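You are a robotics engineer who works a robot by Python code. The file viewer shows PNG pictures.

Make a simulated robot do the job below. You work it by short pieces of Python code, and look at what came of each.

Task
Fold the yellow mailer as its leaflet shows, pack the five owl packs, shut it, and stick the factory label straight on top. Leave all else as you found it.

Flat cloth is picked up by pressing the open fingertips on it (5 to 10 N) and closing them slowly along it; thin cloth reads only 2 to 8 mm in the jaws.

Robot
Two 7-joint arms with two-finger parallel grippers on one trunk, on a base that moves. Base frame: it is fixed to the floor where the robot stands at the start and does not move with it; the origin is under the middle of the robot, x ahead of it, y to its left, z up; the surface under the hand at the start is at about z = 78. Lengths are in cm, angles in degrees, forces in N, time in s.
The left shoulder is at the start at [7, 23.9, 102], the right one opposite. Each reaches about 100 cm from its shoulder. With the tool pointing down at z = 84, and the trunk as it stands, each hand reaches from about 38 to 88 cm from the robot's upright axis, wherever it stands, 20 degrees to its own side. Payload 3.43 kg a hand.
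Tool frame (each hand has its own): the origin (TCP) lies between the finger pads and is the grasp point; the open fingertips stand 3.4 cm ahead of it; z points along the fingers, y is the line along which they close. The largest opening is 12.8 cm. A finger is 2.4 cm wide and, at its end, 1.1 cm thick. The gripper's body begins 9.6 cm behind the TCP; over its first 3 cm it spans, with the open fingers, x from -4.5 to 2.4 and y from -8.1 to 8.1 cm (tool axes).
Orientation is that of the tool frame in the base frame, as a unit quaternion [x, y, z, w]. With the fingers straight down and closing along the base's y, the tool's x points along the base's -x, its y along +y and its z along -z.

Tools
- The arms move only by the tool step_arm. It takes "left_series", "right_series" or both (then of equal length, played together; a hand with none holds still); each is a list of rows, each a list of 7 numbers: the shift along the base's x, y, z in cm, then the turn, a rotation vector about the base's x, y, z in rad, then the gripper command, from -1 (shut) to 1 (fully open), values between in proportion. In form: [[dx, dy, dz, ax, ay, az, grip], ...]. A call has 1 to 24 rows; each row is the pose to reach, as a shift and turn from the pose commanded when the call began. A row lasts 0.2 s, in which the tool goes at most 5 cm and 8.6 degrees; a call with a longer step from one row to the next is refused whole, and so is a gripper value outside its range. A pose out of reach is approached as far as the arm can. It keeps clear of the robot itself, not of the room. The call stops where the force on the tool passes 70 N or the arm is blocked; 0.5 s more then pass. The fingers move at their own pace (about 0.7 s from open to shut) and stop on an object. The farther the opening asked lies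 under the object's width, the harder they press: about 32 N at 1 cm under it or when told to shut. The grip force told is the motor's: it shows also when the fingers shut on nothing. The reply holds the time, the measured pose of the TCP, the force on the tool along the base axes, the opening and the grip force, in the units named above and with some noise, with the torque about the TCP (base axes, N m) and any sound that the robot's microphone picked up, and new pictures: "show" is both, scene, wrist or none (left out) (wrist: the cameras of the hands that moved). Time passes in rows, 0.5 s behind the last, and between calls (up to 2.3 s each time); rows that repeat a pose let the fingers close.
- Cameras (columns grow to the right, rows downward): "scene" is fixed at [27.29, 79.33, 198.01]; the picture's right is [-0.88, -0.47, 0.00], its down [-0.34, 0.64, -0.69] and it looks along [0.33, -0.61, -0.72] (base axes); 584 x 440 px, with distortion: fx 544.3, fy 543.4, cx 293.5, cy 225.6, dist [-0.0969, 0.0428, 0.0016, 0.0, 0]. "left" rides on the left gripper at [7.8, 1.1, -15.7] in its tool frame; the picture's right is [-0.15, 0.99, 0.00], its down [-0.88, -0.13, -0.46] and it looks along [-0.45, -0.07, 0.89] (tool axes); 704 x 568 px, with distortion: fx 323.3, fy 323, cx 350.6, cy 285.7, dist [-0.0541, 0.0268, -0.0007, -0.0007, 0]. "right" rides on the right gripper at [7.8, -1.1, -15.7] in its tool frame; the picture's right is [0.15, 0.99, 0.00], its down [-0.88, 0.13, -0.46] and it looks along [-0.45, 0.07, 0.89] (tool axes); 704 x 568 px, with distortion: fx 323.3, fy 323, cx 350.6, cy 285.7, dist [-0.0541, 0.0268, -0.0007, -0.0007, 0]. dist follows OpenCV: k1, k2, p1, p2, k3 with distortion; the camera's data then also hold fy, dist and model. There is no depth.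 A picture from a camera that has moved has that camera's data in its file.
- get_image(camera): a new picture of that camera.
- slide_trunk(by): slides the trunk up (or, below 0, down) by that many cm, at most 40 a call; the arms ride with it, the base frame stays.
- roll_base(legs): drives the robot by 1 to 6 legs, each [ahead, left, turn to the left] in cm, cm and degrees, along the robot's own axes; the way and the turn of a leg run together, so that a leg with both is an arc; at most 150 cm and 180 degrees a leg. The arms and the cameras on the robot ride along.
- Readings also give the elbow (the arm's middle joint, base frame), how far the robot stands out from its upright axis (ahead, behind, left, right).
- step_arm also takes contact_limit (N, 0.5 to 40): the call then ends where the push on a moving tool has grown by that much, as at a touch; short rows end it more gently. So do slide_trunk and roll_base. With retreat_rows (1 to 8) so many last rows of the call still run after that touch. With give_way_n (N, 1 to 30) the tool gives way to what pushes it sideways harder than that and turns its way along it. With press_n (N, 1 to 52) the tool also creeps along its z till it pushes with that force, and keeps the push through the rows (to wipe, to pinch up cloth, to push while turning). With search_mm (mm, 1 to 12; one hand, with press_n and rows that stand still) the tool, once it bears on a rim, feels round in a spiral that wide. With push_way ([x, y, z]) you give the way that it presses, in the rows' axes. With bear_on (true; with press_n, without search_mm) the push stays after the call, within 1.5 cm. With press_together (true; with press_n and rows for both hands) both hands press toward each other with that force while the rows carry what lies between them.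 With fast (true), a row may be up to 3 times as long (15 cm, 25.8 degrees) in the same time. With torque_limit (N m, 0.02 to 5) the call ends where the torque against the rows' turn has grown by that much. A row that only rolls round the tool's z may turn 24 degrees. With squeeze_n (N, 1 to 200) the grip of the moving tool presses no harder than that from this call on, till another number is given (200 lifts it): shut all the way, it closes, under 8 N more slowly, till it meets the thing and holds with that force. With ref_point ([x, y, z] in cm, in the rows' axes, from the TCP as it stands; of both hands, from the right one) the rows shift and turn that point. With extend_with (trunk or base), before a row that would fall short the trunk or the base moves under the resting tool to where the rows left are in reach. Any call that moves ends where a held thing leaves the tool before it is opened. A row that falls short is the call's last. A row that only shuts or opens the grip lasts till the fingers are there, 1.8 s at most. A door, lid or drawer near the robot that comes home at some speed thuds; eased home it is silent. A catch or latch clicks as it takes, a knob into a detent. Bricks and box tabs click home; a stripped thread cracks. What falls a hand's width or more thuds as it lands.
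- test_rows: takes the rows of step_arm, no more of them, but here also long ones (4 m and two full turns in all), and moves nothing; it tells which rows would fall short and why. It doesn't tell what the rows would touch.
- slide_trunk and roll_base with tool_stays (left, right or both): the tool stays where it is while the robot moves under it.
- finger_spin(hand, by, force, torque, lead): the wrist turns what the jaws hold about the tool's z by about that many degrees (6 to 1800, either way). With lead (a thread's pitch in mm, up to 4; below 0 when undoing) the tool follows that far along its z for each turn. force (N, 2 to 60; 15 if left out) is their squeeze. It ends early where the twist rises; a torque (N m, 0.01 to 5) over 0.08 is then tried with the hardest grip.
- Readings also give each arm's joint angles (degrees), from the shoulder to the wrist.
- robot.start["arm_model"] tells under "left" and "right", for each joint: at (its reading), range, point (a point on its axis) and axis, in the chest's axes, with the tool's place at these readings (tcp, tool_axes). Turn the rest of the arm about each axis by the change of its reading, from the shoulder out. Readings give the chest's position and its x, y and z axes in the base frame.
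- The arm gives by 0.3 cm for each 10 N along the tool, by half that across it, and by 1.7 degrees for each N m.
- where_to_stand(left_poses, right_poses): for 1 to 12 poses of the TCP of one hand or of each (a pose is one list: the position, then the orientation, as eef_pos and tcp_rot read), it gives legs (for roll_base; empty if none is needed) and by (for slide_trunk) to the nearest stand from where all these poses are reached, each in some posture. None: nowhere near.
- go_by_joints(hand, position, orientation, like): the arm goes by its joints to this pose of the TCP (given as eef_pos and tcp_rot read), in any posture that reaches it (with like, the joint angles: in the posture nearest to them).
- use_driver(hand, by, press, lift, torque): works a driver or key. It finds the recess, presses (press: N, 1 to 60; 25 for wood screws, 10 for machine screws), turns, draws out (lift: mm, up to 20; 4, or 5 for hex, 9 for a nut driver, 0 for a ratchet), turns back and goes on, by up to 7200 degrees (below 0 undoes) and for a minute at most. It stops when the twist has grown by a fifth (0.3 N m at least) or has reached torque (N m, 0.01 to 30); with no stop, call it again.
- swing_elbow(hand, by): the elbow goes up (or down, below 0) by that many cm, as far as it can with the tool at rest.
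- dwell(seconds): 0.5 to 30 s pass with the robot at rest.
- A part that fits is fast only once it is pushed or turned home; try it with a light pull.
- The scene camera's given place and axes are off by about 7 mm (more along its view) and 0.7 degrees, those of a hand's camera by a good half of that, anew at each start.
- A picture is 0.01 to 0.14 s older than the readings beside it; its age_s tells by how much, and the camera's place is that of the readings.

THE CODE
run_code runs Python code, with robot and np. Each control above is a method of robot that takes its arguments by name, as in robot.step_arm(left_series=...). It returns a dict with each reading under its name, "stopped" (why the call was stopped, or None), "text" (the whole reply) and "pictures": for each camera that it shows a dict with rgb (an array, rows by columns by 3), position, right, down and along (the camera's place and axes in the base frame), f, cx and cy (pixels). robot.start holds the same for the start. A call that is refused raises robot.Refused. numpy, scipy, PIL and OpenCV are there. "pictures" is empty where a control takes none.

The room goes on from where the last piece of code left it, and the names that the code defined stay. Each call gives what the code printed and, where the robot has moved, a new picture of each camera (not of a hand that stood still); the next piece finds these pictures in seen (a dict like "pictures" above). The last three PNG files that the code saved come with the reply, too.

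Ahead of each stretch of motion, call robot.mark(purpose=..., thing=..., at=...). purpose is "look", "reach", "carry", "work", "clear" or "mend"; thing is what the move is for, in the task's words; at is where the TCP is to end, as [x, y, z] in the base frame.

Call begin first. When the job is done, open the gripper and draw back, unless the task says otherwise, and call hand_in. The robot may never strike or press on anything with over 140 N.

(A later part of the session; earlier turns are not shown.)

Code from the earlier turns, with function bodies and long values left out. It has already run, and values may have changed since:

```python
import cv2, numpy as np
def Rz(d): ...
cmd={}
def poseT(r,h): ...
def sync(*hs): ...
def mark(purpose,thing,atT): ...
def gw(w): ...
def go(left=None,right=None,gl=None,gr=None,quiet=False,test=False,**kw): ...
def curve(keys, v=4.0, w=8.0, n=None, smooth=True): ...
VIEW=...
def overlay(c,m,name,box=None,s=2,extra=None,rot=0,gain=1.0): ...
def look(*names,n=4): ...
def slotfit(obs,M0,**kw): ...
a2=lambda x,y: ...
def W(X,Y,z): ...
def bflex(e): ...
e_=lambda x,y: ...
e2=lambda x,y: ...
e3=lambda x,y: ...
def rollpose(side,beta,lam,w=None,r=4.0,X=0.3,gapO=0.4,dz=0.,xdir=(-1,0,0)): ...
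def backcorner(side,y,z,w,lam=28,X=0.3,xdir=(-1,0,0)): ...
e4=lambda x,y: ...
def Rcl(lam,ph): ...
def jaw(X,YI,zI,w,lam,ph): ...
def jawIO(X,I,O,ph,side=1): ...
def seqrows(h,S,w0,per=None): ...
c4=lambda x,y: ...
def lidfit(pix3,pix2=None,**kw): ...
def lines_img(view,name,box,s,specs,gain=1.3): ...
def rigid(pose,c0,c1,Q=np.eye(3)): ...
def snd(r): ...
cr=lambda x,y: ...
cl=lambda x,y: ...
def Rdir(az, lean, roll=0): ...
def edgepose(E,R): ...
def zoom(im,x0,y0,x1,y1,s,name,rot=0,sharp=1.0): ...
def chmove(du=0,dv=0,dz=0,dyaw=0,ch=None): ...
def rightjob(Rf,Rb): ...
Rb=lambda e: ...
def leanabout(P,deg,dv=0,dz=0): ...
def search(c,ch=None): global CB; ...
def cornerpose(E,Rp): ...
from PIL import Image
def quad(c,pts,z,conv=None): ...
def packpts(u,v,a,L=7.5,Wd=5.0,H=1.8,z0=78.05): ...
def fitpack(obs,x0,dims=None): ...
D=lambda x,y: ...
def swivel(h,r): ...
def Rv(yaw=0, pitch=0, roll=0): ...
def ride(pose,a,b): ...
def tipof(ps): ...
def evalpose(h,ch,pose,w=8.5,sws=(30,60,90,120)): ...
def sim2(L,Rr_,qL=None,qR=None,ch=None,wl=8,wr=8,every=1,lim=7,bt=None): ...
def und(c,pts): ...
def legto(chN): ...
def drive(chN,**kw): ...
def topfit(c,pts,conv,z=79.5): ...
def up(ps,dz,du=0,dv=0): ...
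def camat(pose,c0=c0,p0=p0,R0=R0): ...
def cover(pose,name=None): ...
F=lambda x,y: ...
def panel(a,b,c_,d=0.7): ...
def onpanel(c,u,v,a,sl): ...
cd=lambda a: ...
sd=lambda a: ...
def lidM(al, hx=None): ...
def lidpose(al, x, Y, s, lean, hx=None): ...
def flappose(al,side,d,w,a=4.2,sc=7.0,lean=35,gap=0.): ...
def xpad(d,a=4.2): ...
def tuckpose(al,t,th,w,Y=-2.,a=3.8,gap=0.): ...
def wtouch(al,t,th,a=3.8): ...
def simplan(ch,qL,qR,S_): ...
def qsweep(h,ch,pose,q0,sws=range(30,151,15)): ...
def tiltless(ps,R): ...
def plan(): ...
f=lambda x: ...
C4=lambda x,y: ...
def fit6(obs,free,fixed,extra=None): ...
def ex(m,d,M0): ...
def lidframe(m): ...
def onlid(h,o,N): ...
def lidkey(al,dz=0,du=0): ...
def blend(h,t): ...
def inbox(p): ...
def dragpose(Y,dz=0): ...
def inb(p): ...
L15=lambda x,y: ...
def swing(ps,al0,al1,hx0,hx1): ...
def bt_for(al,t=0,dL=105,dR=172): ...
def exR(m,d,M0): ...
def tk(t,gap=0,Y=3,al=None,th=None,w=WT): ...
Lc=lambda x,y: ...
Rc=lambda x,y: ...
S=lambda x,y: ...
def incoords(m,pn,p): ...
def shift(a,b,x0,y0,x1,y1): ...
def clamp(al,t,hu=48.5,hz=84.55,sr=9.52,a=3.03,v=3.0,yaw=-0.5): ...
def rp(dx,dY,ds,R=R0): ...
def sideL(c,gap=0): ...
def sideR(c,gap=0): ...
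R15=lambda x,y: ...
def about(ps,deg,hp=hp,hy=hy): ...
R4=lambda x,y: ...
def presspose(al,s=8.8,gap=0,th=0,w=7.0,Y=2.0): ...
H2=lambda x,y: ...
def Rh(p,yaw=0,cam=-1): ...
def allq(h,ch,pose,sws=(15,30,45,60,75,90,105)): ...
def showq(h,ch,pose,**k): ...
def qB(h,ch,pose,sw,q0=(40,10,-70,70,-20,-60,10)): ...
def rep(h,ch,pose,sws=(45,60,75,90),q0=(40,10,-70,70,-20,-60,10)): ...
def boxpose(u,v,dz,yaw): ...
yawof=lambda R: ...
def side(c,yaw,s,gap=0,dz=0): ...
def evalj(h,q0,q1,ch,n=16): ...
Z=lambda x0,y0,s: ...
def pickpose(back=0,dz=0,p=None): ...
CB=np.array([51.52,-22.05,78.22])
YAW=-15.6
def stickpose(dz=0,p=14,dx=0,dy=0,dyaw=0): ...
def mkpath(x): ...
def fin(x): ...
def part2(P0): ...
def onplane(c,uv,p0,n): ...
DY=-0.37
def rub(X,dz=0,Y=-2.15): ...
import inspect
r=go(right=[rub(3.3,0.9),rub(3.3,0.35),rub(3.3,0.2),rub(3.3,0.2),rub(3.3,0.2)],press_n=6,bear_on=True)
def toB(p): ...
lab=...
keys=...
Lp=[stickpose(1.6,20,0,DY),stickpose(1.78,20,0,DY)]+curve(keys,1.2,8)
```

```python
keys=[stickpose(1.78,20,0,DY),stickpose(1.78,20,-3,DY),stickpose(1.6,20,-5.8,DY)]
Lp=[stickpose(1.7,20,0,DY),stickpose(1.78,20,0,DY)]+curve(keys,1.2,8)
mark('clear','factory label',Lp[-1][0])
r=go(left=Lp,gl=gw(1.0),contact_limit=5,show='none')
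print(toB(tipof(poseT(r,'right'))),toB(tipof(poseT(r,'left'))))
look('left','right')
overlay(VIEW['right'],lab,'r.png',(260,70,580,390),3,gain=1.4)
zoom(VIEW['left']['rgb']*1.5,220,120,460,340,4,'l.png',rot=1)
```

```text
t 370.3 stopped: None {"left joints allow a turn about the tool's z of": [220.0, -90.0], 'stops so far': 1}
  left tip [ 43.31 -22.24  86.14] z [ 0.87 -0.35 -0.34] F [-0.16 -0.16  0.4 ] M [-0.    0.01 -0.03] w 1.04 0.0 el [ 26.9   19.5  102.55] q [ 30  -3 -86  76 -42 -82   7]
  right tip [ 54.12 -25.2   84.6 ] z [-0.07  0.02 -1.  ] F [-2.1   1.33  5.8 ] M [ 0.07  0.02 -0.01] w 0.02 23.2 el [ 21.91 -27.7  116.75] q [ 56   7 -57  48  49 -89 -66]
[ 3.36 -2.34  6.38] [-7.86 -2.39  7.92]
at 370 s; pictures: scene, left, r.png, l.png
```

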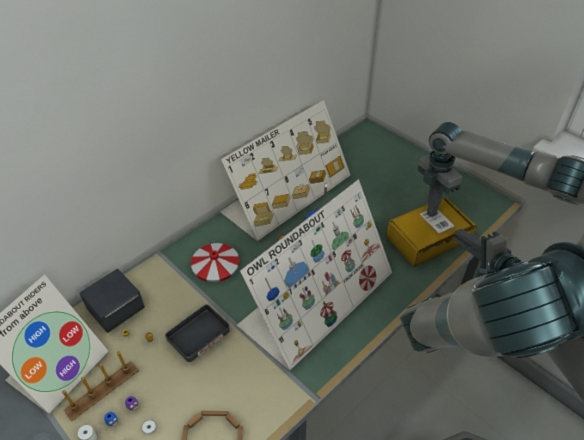

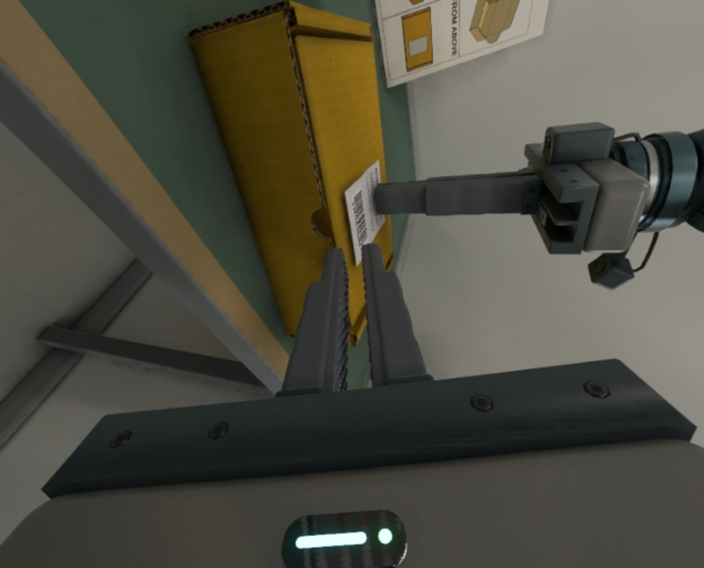

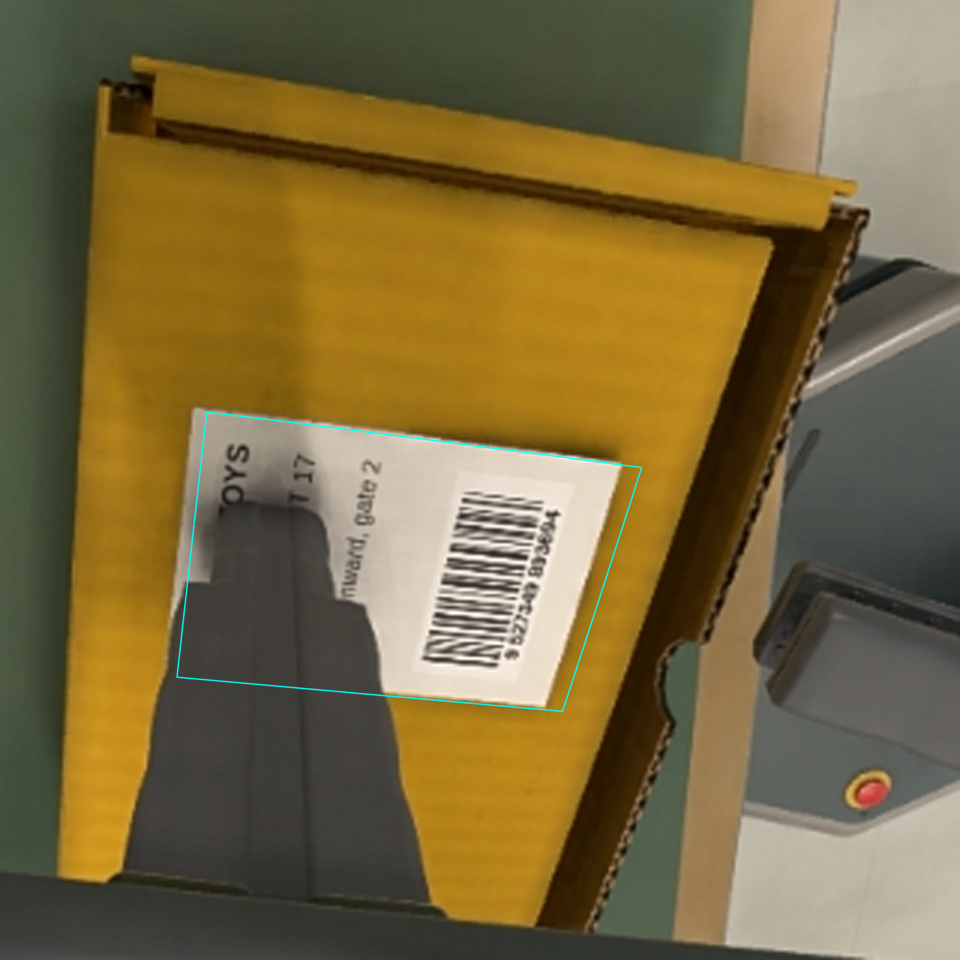

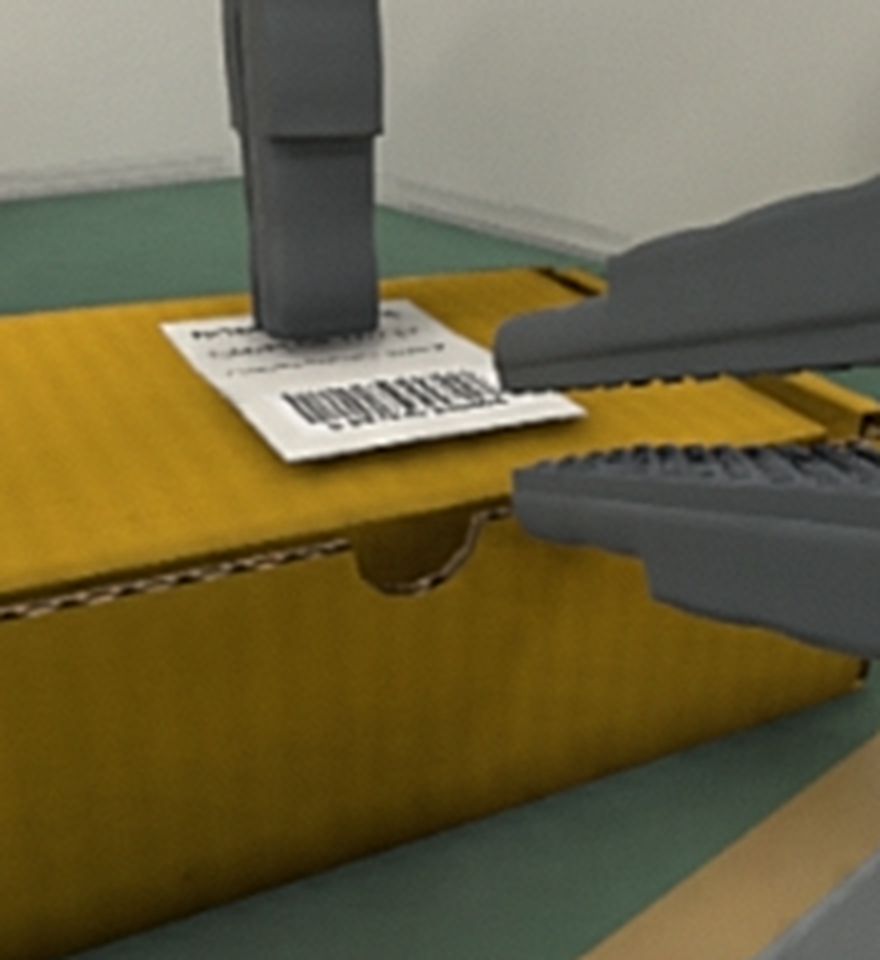

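```python
keys=[stickpose(1.6,20,-5.8,DY),stickpose(0.2,20,-6.6,DY),stickpose(-1.7,20,-6.6,DY),stickpose(-2.7,20,-6.2,DY)]
Lp=curve(keys,1.2,8)+[stickpose(-2.8,20,-6.0,DY),stickpose(-2.8,20,-5.85,DY),stickpose(-2.8,20,-5.7,DY)]
mark('reach','yellow mailer',Lp[-1][0])
r=go(left=Lp,contact_limit=1.5,show='none')
print(toB(tipof(poseT(r,'right'))),toB(tipof(poseT(r,'left'))))
look('left','right')
overlay(VIEW['right'],lab,'r.png',(260,70,580,390),3,gain=1.4)
zoom(VIEW['left']['rgb']*1.5,240,100,520,340,4,'l.png',rot=1)
```

```text
t 373.2 stopped: None {"left joints allow a turn about the tool's z of": [220.0, -70.0], 'stops so far': 1}
  left tip [ 43.13 -22.26  81.81] z [ 0.87 -0.35 -0.34] F [-2.58 -0.81  1.3 ] M [-0.   -0.03  0.  ] w 1.04 0.1 el [ 24.99  18.91 102.28] q [ 28  -5 -87  67 -44 -77  12]
  right tip [ 54.14 -25.21  84.61] z [-0.07  0.02 -1.  ] F [-2.39  0.61  7.6 ] M [ 0.02 -0.02 -0.08] w 0.02 23.8 el [ 21.91 -27.7  116.75] q [ 56   7 -57  48  49 -89 -66]
[ 3.37 -2.34  6.39] [-8.02 -2.46  3.59]
at 373 s; pictures: scene, left, r.png, l.png
```

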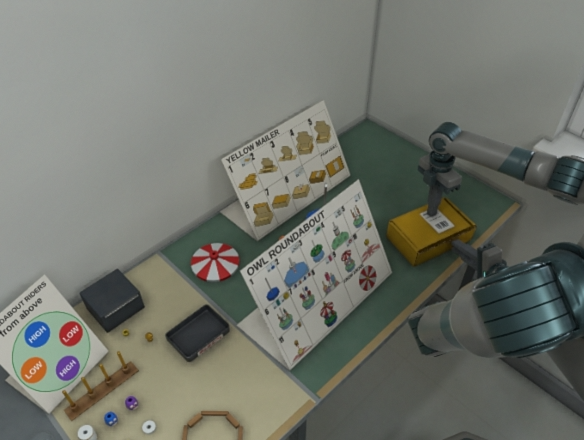

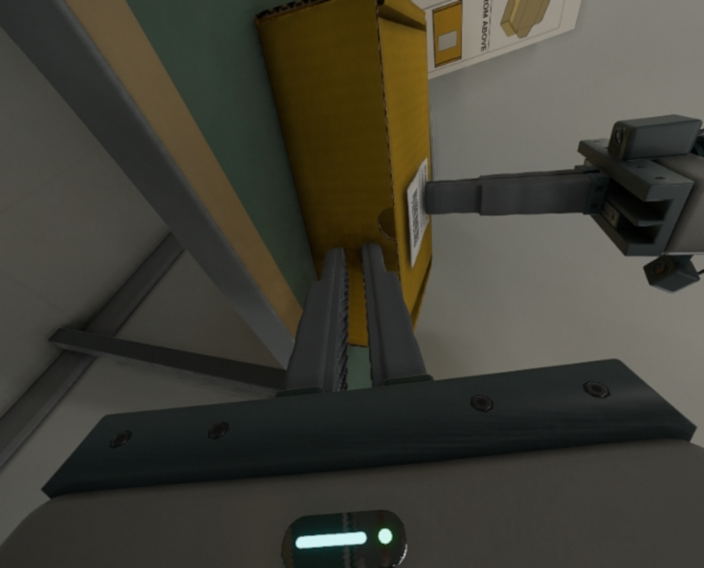

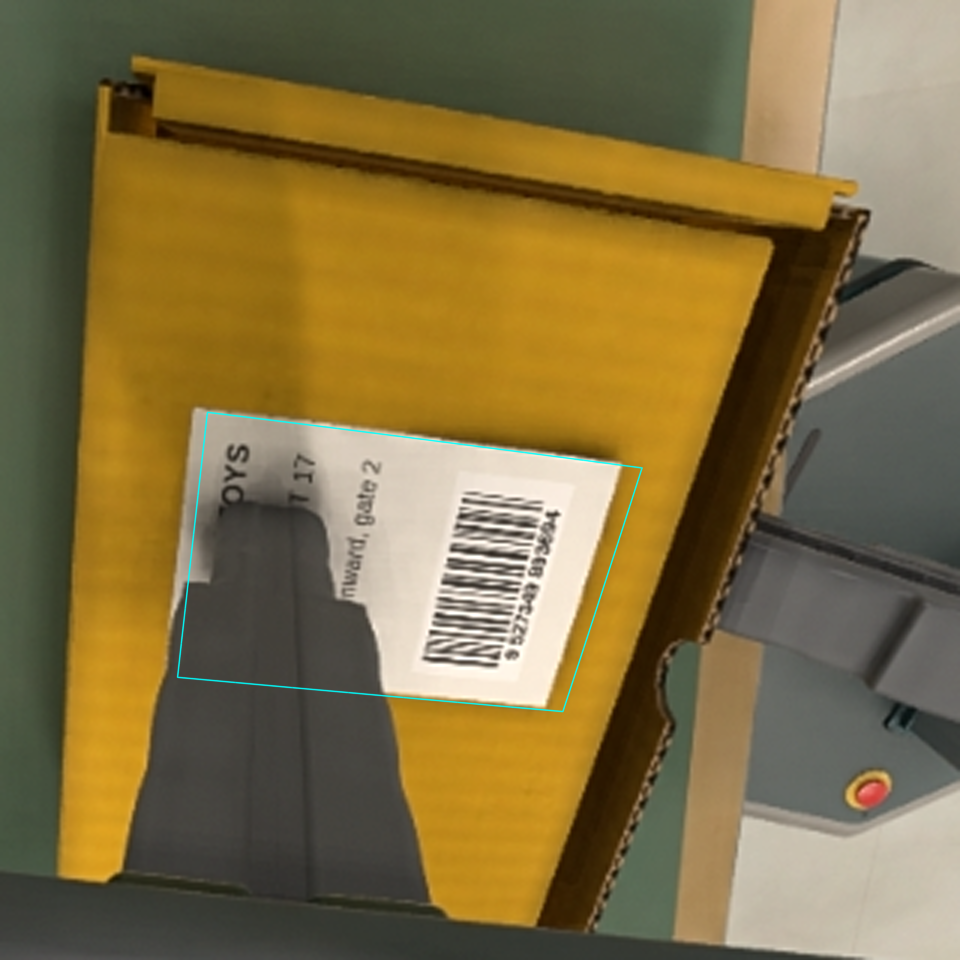

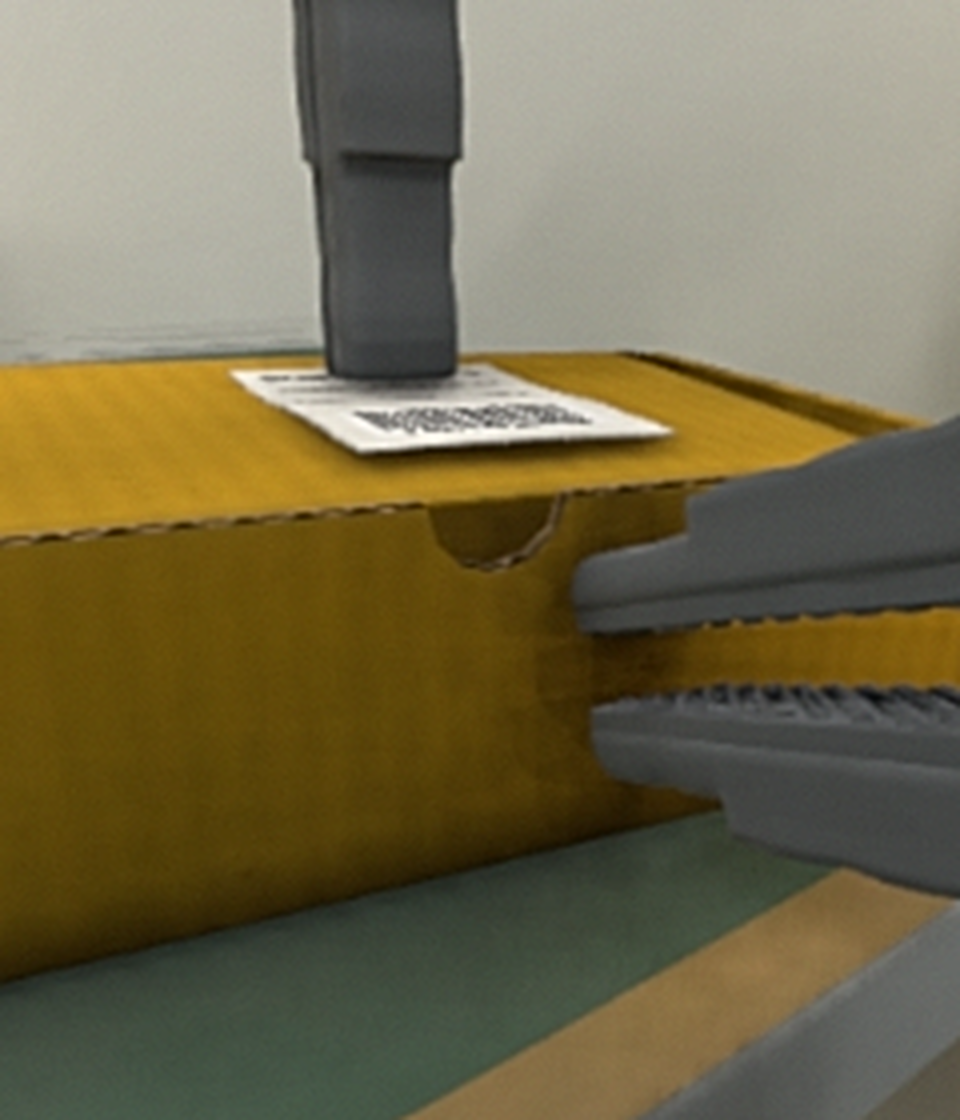

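```python
sync('right')
p0,R0=cmd['right']
d=Rz(YAW)@np.array([-6.35,0.15,0])
s=np.r_[0.03,0.09,np.linspace(0.17,0.91,10),0.97,1.0,1.0,1.0]
Rr=[(p0+d*x,R0) for x in s]
go(right=Rr,test=True)
mark('work','factory label',Rr[-1][0])
r=go(right=Rr,press_n=7,show='none')
print(toB(tipof(poseT(r,'right'))),toB(tipof(poseT(r,'left'))))
print([l for l in r['text'].split('\n') if 'sound' in l or 'force' in l or 'press' in l])
look('left','right')
overlay(VIEW['right'],lab,'r.png',(160,50,480,370),3,gain=1.4)
zoom(VIEW['left']['rgb']*1.5,240,100,520,340,4,'l.png',rot=1)
```

```text
test: every row is in reach
t 376.6 stopped: None {"right joints allow a turn about the tool's z of": [260.0, -120.0], 'stops so far': 1}
  left tip [ 43.16 -22.26  81.79] z [ 0.87 -0.35 -0.34] F [-0.56  0.45 -0.1 ] M [0.02 0.01 0.04] w 1.04 0.1 el [ 24.99  18.91 102.28] q [ 28  -5 -87  67 -44 -77  12]
  right tip [ 48.13 -23.27  84.49] z [-0.06  0.02 -1.  ] F [ 4.27 -1.9   6.  ] M [-0.05 -0.18  0.01] w 0.02 23.3 el [ 16.68 -31.1  112.85] q [ 49  15 -57  69  48 -94 -57]
  synced right 
[-2.93 -2.08  6.27] [-8.   -2.45  3.57]
['left_contact_force: [-0.4, 0.6, -0.1]', 'left_mean force: [-1.69, 1.9, 0.11]', 'left_grip_force: 0.1', 'right_contact_force: [3.5, -3.1, 6.0]', 'right_mean force: [3.21, -3.06, 5.47]', 'right_grip_force: 23.3']
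at 377 s; pictures: scene, right, r.png, l.png
```

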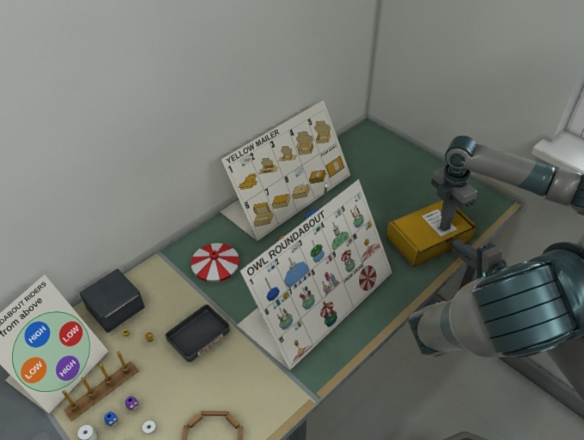

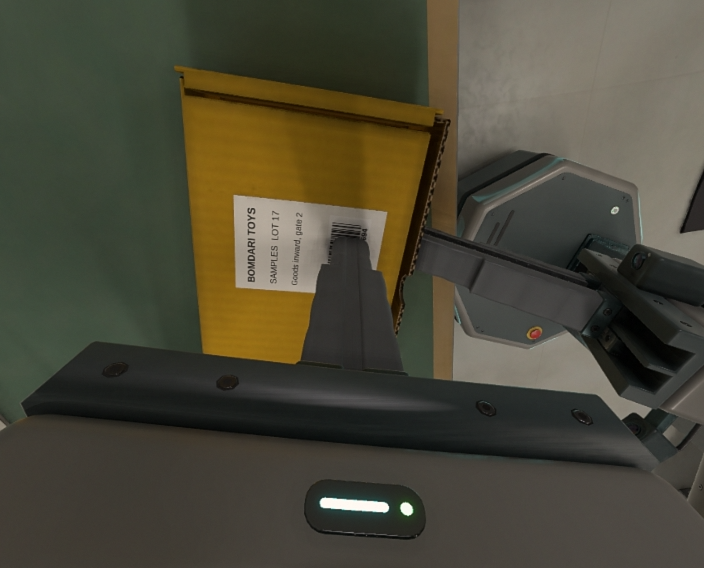

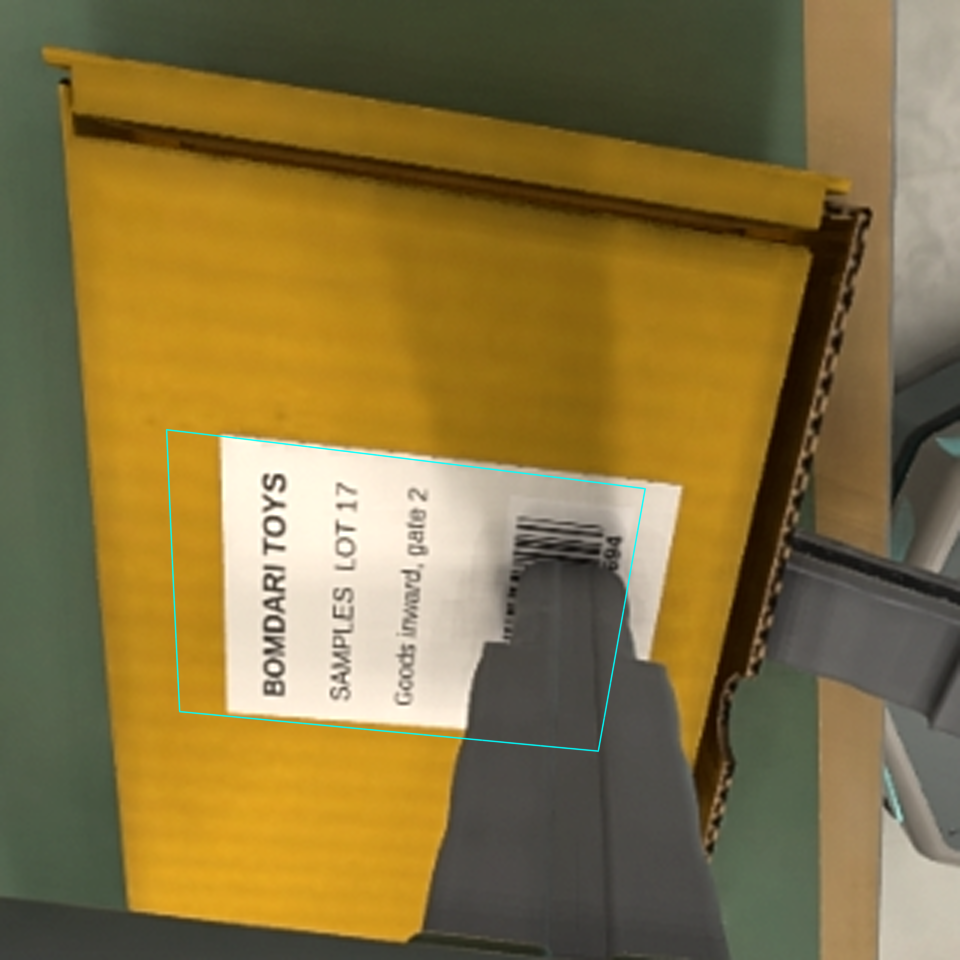

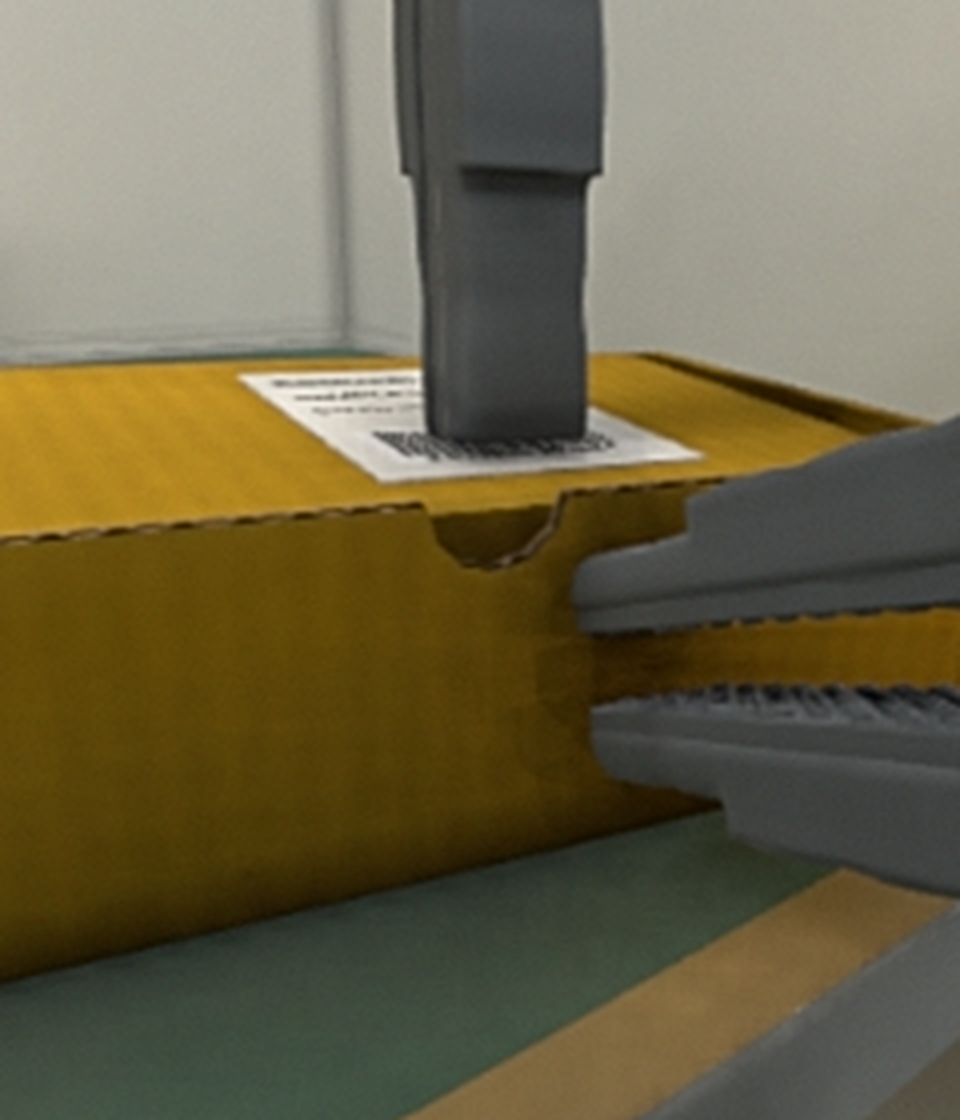

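```python
p0,R0=cmd['right']
d=Rz(YAW)@np.array([-1.35,0.0,0])
Rr=[(p0+d*x,R0) for x in (0.2,0.5,0.8,1.0,1.0,1.0)]
mark('work','factory label',Rr[-1][0])
r=go(right=Rr,press_n=7,show='none')
print(toB(tipof(poseT(r,'right'))),toB(tipof(poseT(r,'left'))))
print([l for l in r['text'].split('\n') if 'sound' in l or 'force' in l or 'press' in l])
look('left','right')
overlay(VIEW['right'],lab,'r.png',(140,50,460,370),3,gain=1.4)
zoom(VIEW['left']['rgb']*1.5,240,100,520,340,4,'l.png',rot=1)
```

```text
t 378.1 stopped: None {"right joints allow a turn about the tool's z of": [260.0, -120.0], 'stops so far': 1}
  left tip [ 43.14 -22.25  81.79] z [ 0.87 -0.35 -0.34] F [-2.98  1.47  0.7 ] M [0.01 0.   0.06] w 1.03 0.1 el [ 24.99  18.91 102.28] q [ 28  -5 -87  67 -44 -77  12]
  right tip [ 46.76 -22.93  84.36] z [-0.06  0.02 -1.  ] F [ 5.06 -1.76  5.5 ] M [-0.06 -0.2   0.02] w 0.02 23.8 el [ 15.28 -32.27 112.29] q [ 47  16 -57  73  48 -95 -55]
  synced right 
[-4.35 -2.13  6.14] [-8.01 -2.44  3.57]
['left_contact_force: [-2.4, 2.3, 0.7]', 'left_mean force: [-1.63, 1.82, -0.13]', 'left_grip_force: 0.1', 'right_contact_force: [4.3, -3.2, 5.5]', 'right_mean force: [4.14, -2.55, 5.05]', 'right_grip_force: 23.8']
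at 378 s; pictures: scene, right, r.png, l.png
```

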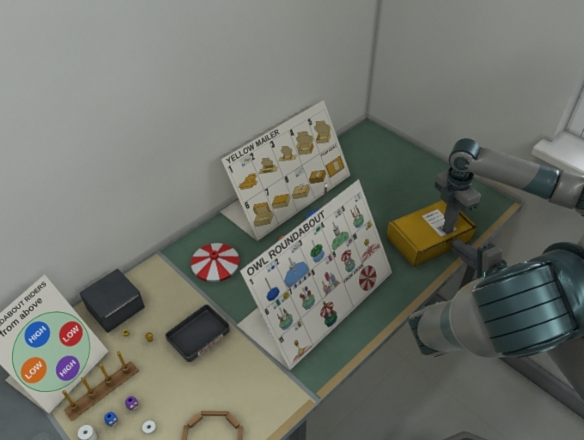

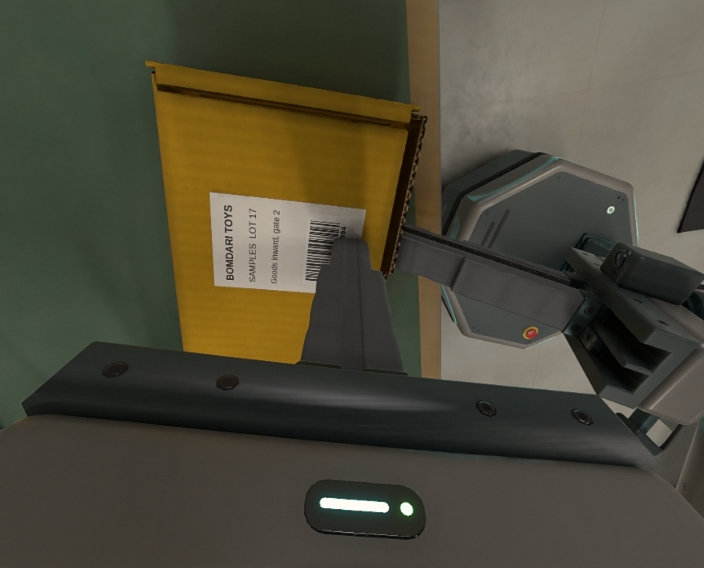

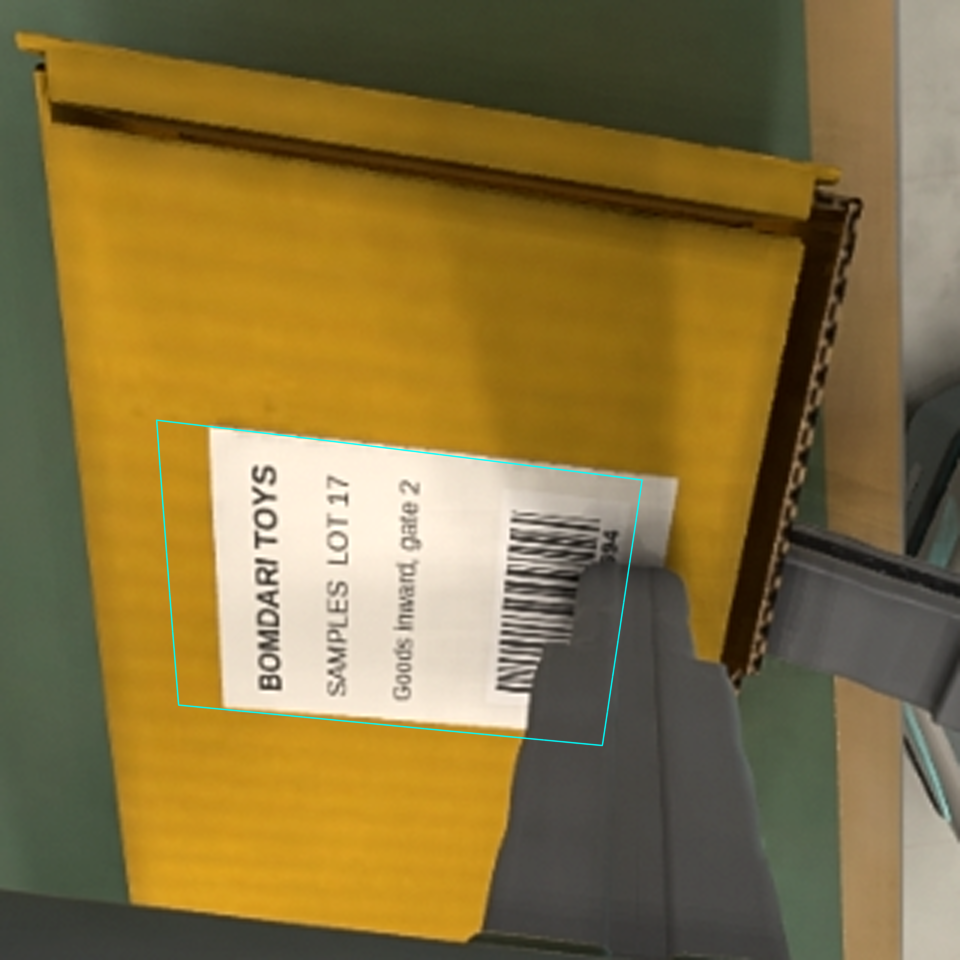

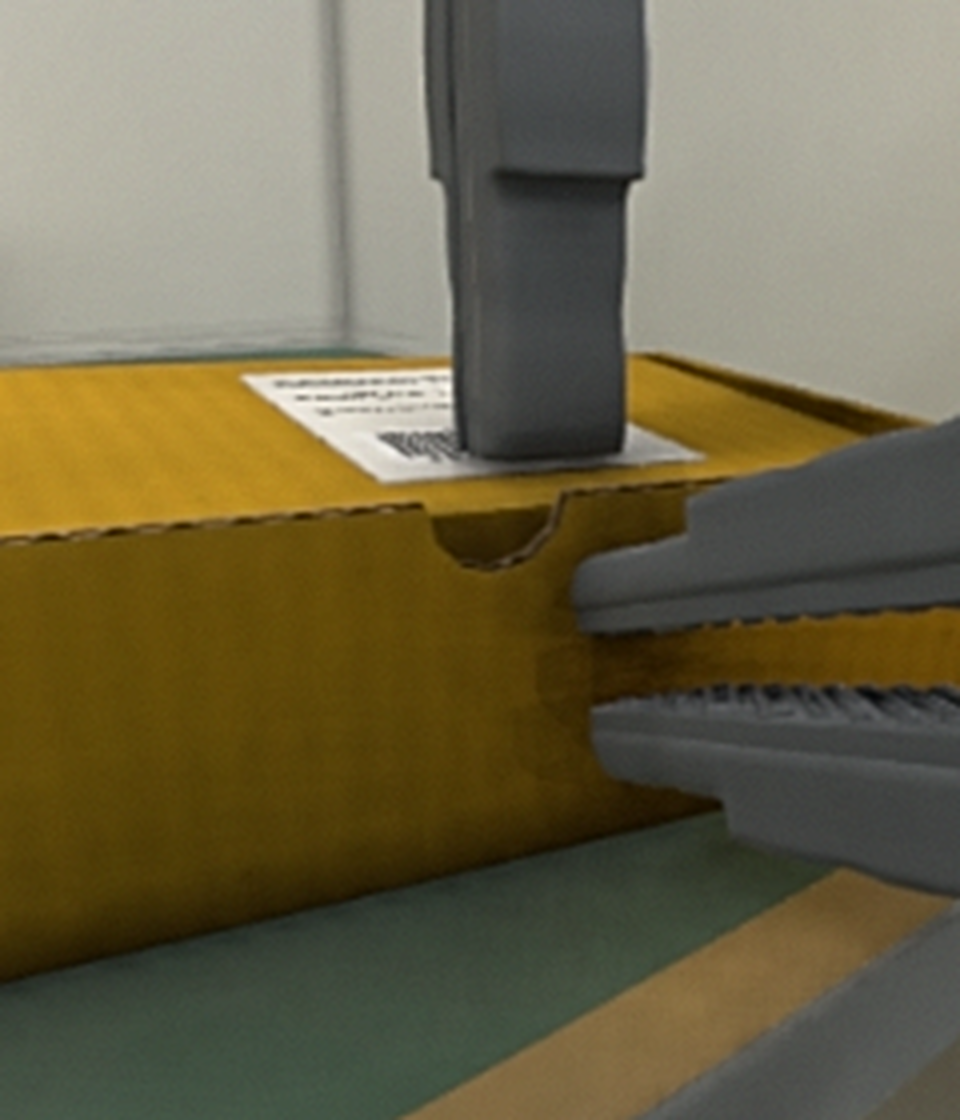

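```python
p0,R0=cmd['right']
Rr=curve([(p0,R0),(p0+[0.2,0,2.5],R0),(p0+[1.5,-1,8],R0),(p0+[3.0,-2.5,15],R0)],3.0,8)
print(len(Rr))
gr_=[-1,-1,-1,-0.5,0.1,0.7,1][:len(Rr)]
go(right=Rr,gr=gr_,test=True)
sim2(None,Rr,wl=1.0,wr=[0,0,0,3,7,11,12.8],every=2,lim=12)
pl,Rl=cmd['left']
Lp=curve([(pl,Rl),(pl+Rz(YAW)@[-2.5,0,0.6],Rl),(pl+Rz(YAW)@[-7,0.5,4],Rl),(pl+Rz(YAW)@[-11,1.5,11],Rl)],3.0,8)
print(len(Lp))
go(left=Lp,test=True)
sim2(Lp,[Rr[-1]],wl=[1,1,1,4,8,12,12.8],wr=12.8,every=2,lim=12)
```

```text
7
test: every row is in reach
0  R tip [ 46.8 -22.9  85.8] el [ 16. -32. 113.] q [ 48  16 -56  74  49 -96 -55]  {'table': 7.6, 'box': 1.2}
   pair 3.1
2  R tip [ 47.8 -23.6  90.7] el [ 17. -33. 115.] q [  51   17  -55   76   51 -101  -54]  {'box': 6.2}
   pair 7.9
4  R tip [ 49.  -24.6  95.6] el [ 18. -34. 117.] q [  55   17  -53   76   53 -105  -54]  {'box': 10.8}
   pair 11.6
6  R tip [ 49.8 -25.4  99.4] el [ 19. -34. 119.] q [  58   17  -52   76   55 -108  -54]  {}
   pair 12.9
7
test: every row is in reach
0  L tip [ 41.8 -22.   82.1] el [ 25.  19. 102.] q [ 27  -5 -87  69 -44 -78  12]  {'table': 2.5, 'box': 1.6}
   R tip [ 49.8 -25.4  99.4] el [ 19. -34. 119.] q [  58   17  -52   76   55 -108  -54]  {}
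   pair 13.9
2  L tip [ 37.5 -20.4  84.8] el [ 24.  21. 101.] q [ 25  -3 -89  79 -46 -85   7]  {'table': 5.4, 'box': 6.3}
   pair 14.4
4  L tip [ 34.5 -18.9  89. ] el [ 23.  22. 100.] q [ 24  -2 -89  89 -46 -92   1]  {'table': 8.4, 'box': 11.3}
   pair 9.4
6  L tip [ 33.  -18.   92.8] el [ 24.  22. 100.] q [ 24  -2 -89  97 -47 -97  -4]  {'table': 11.1}
   pair 8.2
at 378 s; pictures: scene
```

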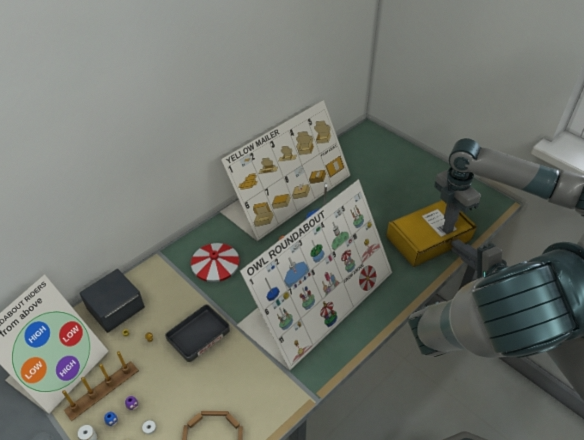

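```python
mark('clear','factory label',Rr[-1][0])
r=go(right=Rr,gr=gr_,show='none')
print([l for l in r['text'].split('\n') if 'sound' in l or 'force' in l])
look('left','right')
overlay(VIEW['right'],lab,'r.png',(220,130,500,380),4,gain=1.4)
zoom(VIEW['left']['rgb']*1.5,240,0,520,380,3,'l.png',rot=1)
```

```text
t 380.0 stopped: None {"right joints allow a turn about the tool's z of": [230.0, -120.0], 'stops so far': 1}
  left tip [ 43.31 -22.29  81.81] z [ 0.87 -0.35 -0.34] F [ 0.66 -0.42  0.2 ] M [-0.03 -0.01  0.01] w 1.04 0.0 el [ 24.9   18.97 102.28] q [ 28  -5 -87  67 -44 -77  13]
  right tip [ 49.68 -25.53  99.14] z [-0.06  0.02 -1.  ] F [-0.29 -0.41  0.  ] M [ 0.04  0.   -0.01] w 12.81 0.1 el [ 19.23 -36.45 121.97] q [  62   20  -61   77   63 -103  -50]
['left_contact_force: [0.5, -0.6, 0.2]', 'left_grip_force: 0.0', 'right_contact_force: [-0.4, -0.3, 0.0]', 'right_grip_force: 0.1']
at 380 s; pictures: scene, right, r.png, l.png
```

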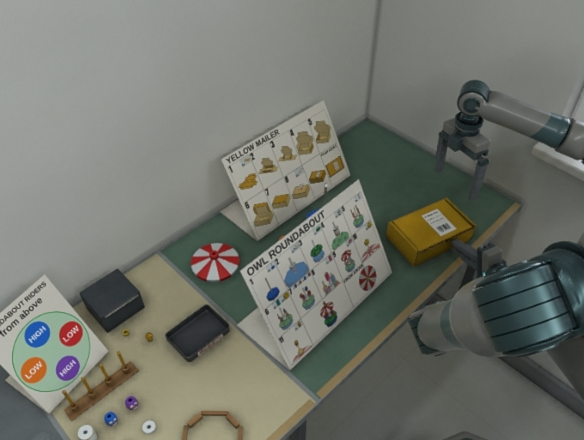

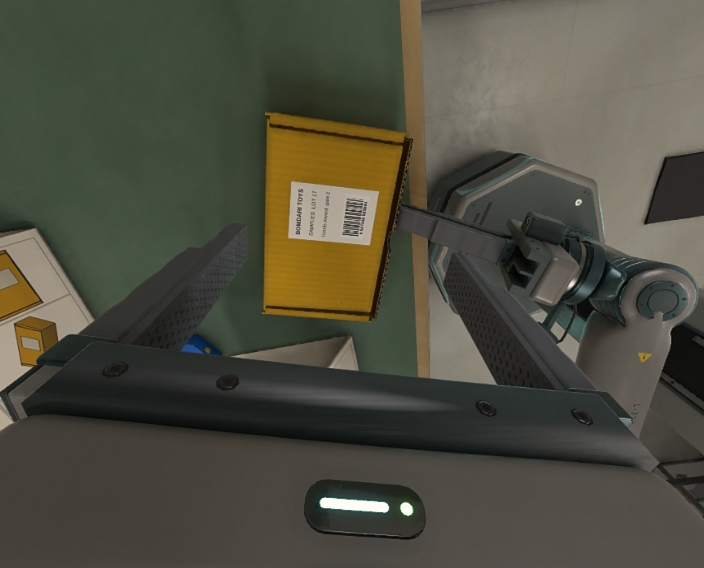

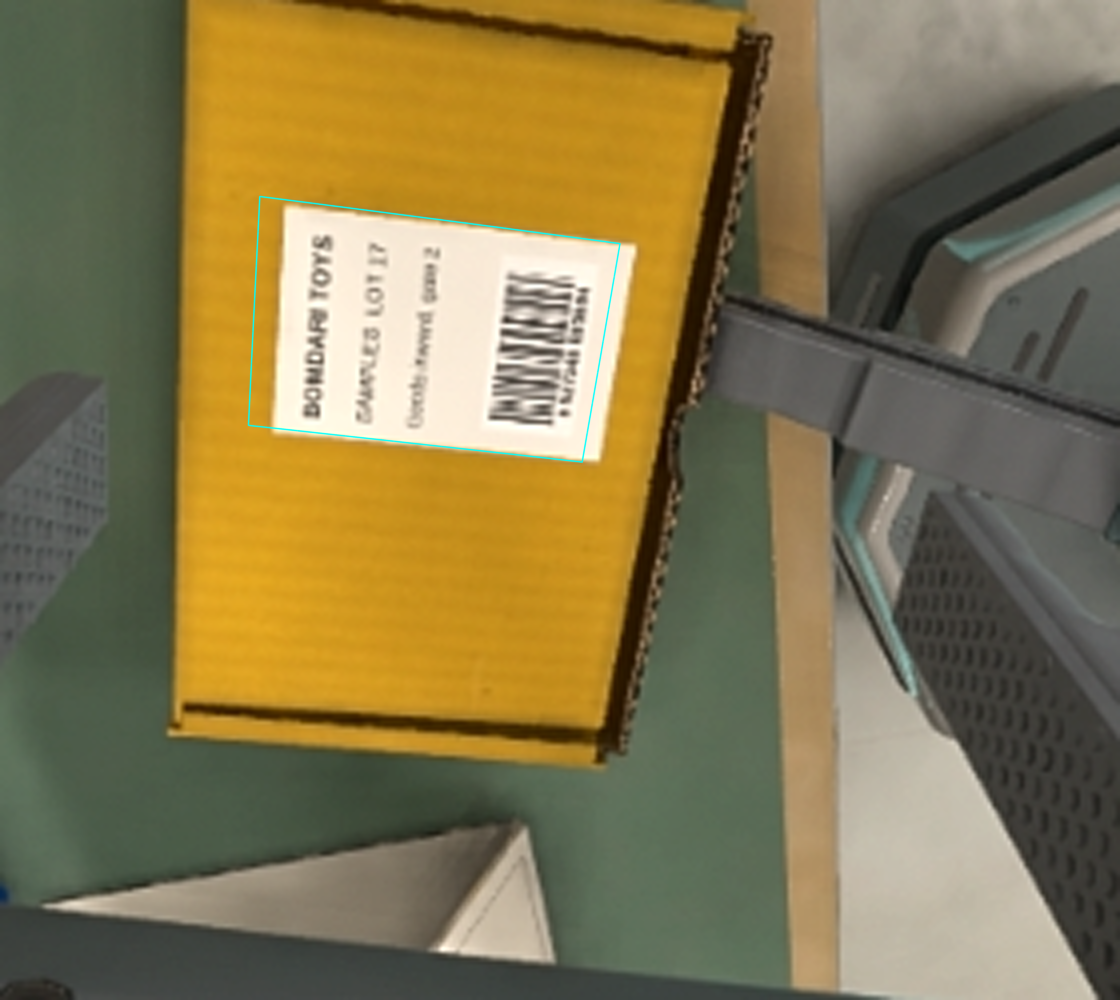

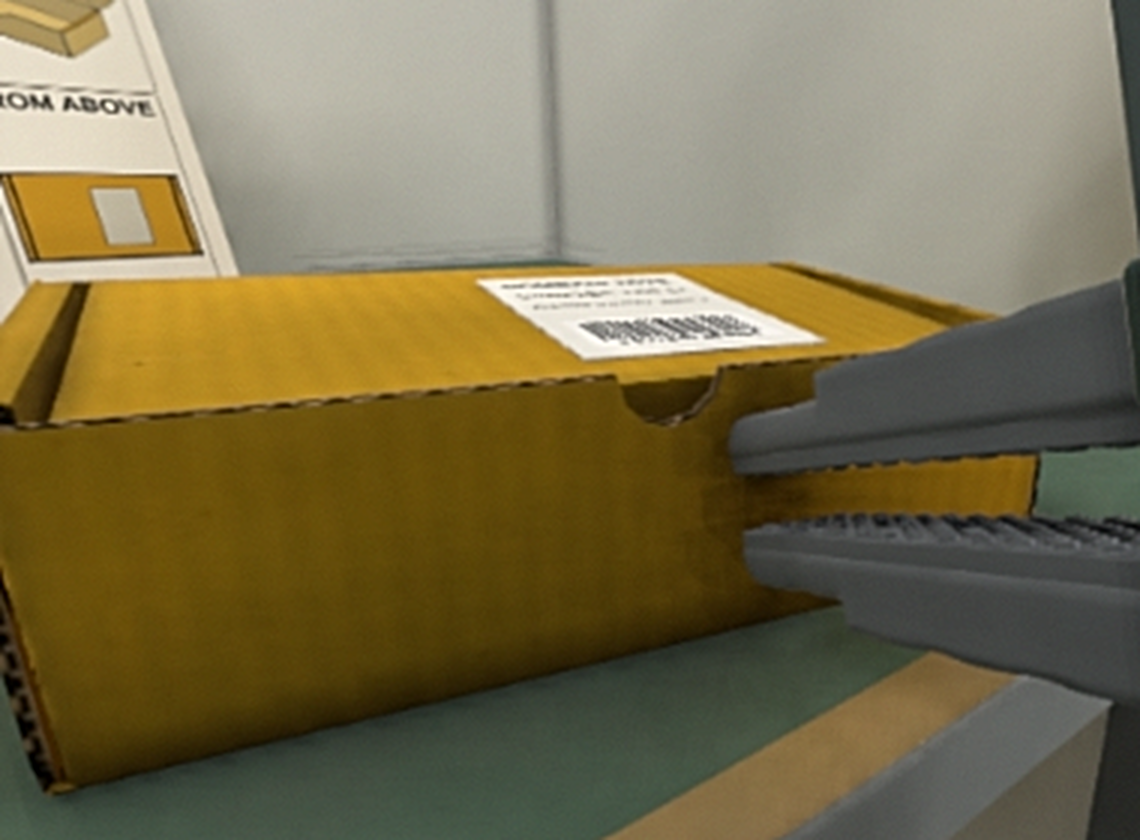

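```python
mark('clear','yellow mailer',Lp[-1][0])
gl_=[gw(1.0)]*3+[-0.4,0.2,0.8,1]
r=go(left=Lp,gl=gl_,show='none')
print([l for l in r['text'].split('\n') if 'sound' in l or 'force' in l or 'width' in l])
look('left','right','scene')
Image.fromarray(np.rot90(np.clip(VIEW['left']['rgb']*1.4,0,255).astype(np.uint8),1)).resize((852,1056),Image.LANCZOS).save('l.png')
zoom(VIEW['right']['rgb']*1.3,240,95,440,345,4,'r.png')
Image.fromarray(VIEW['scene']['rgb'].astype(np.uint8)).resize((1168,880),Image.LANCZOS).save('s.png')
```

```text
t 382.0 stopped: None {"left joints allow a turn about the tool's z of": [200.0, -160.0], 'stops so far': 1}
  left tip [ 33.11 -17.86  92.82] z [ 0.87 -0.35 -0.34] F [-0.28  0.23 -0.2 ] M [-0.01 -0.01  0.01] w 12.77 0.0 el [ 23.75  22.28 100.55] q [ 24  -2 -90  97 -47 -98  -3]
  right tip [ 49.68 -25.52  99.13] z [-0.06  0.02 -1.  ] F [-0.04 -0.54  0.8 ] M [ 0.01 -0.05 -0.02] w 12.81 0.0 el [ 19.08 -36.53 121.92] q [  62   20  -61   77   63 -103  -50]
['left_contact_force: [-0.2, 0.3, -0.2]', 'left_gripper_width: 12.77', 'left_grip_force: 0.0', 'right_contact_force: [-0.2, -0.5, 0.8]', 'right_gripper_width: 12.81', 'right_grip_force: 0.0']
at 382 s; pictures: scene, left, l.png, r.png, s.png
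```

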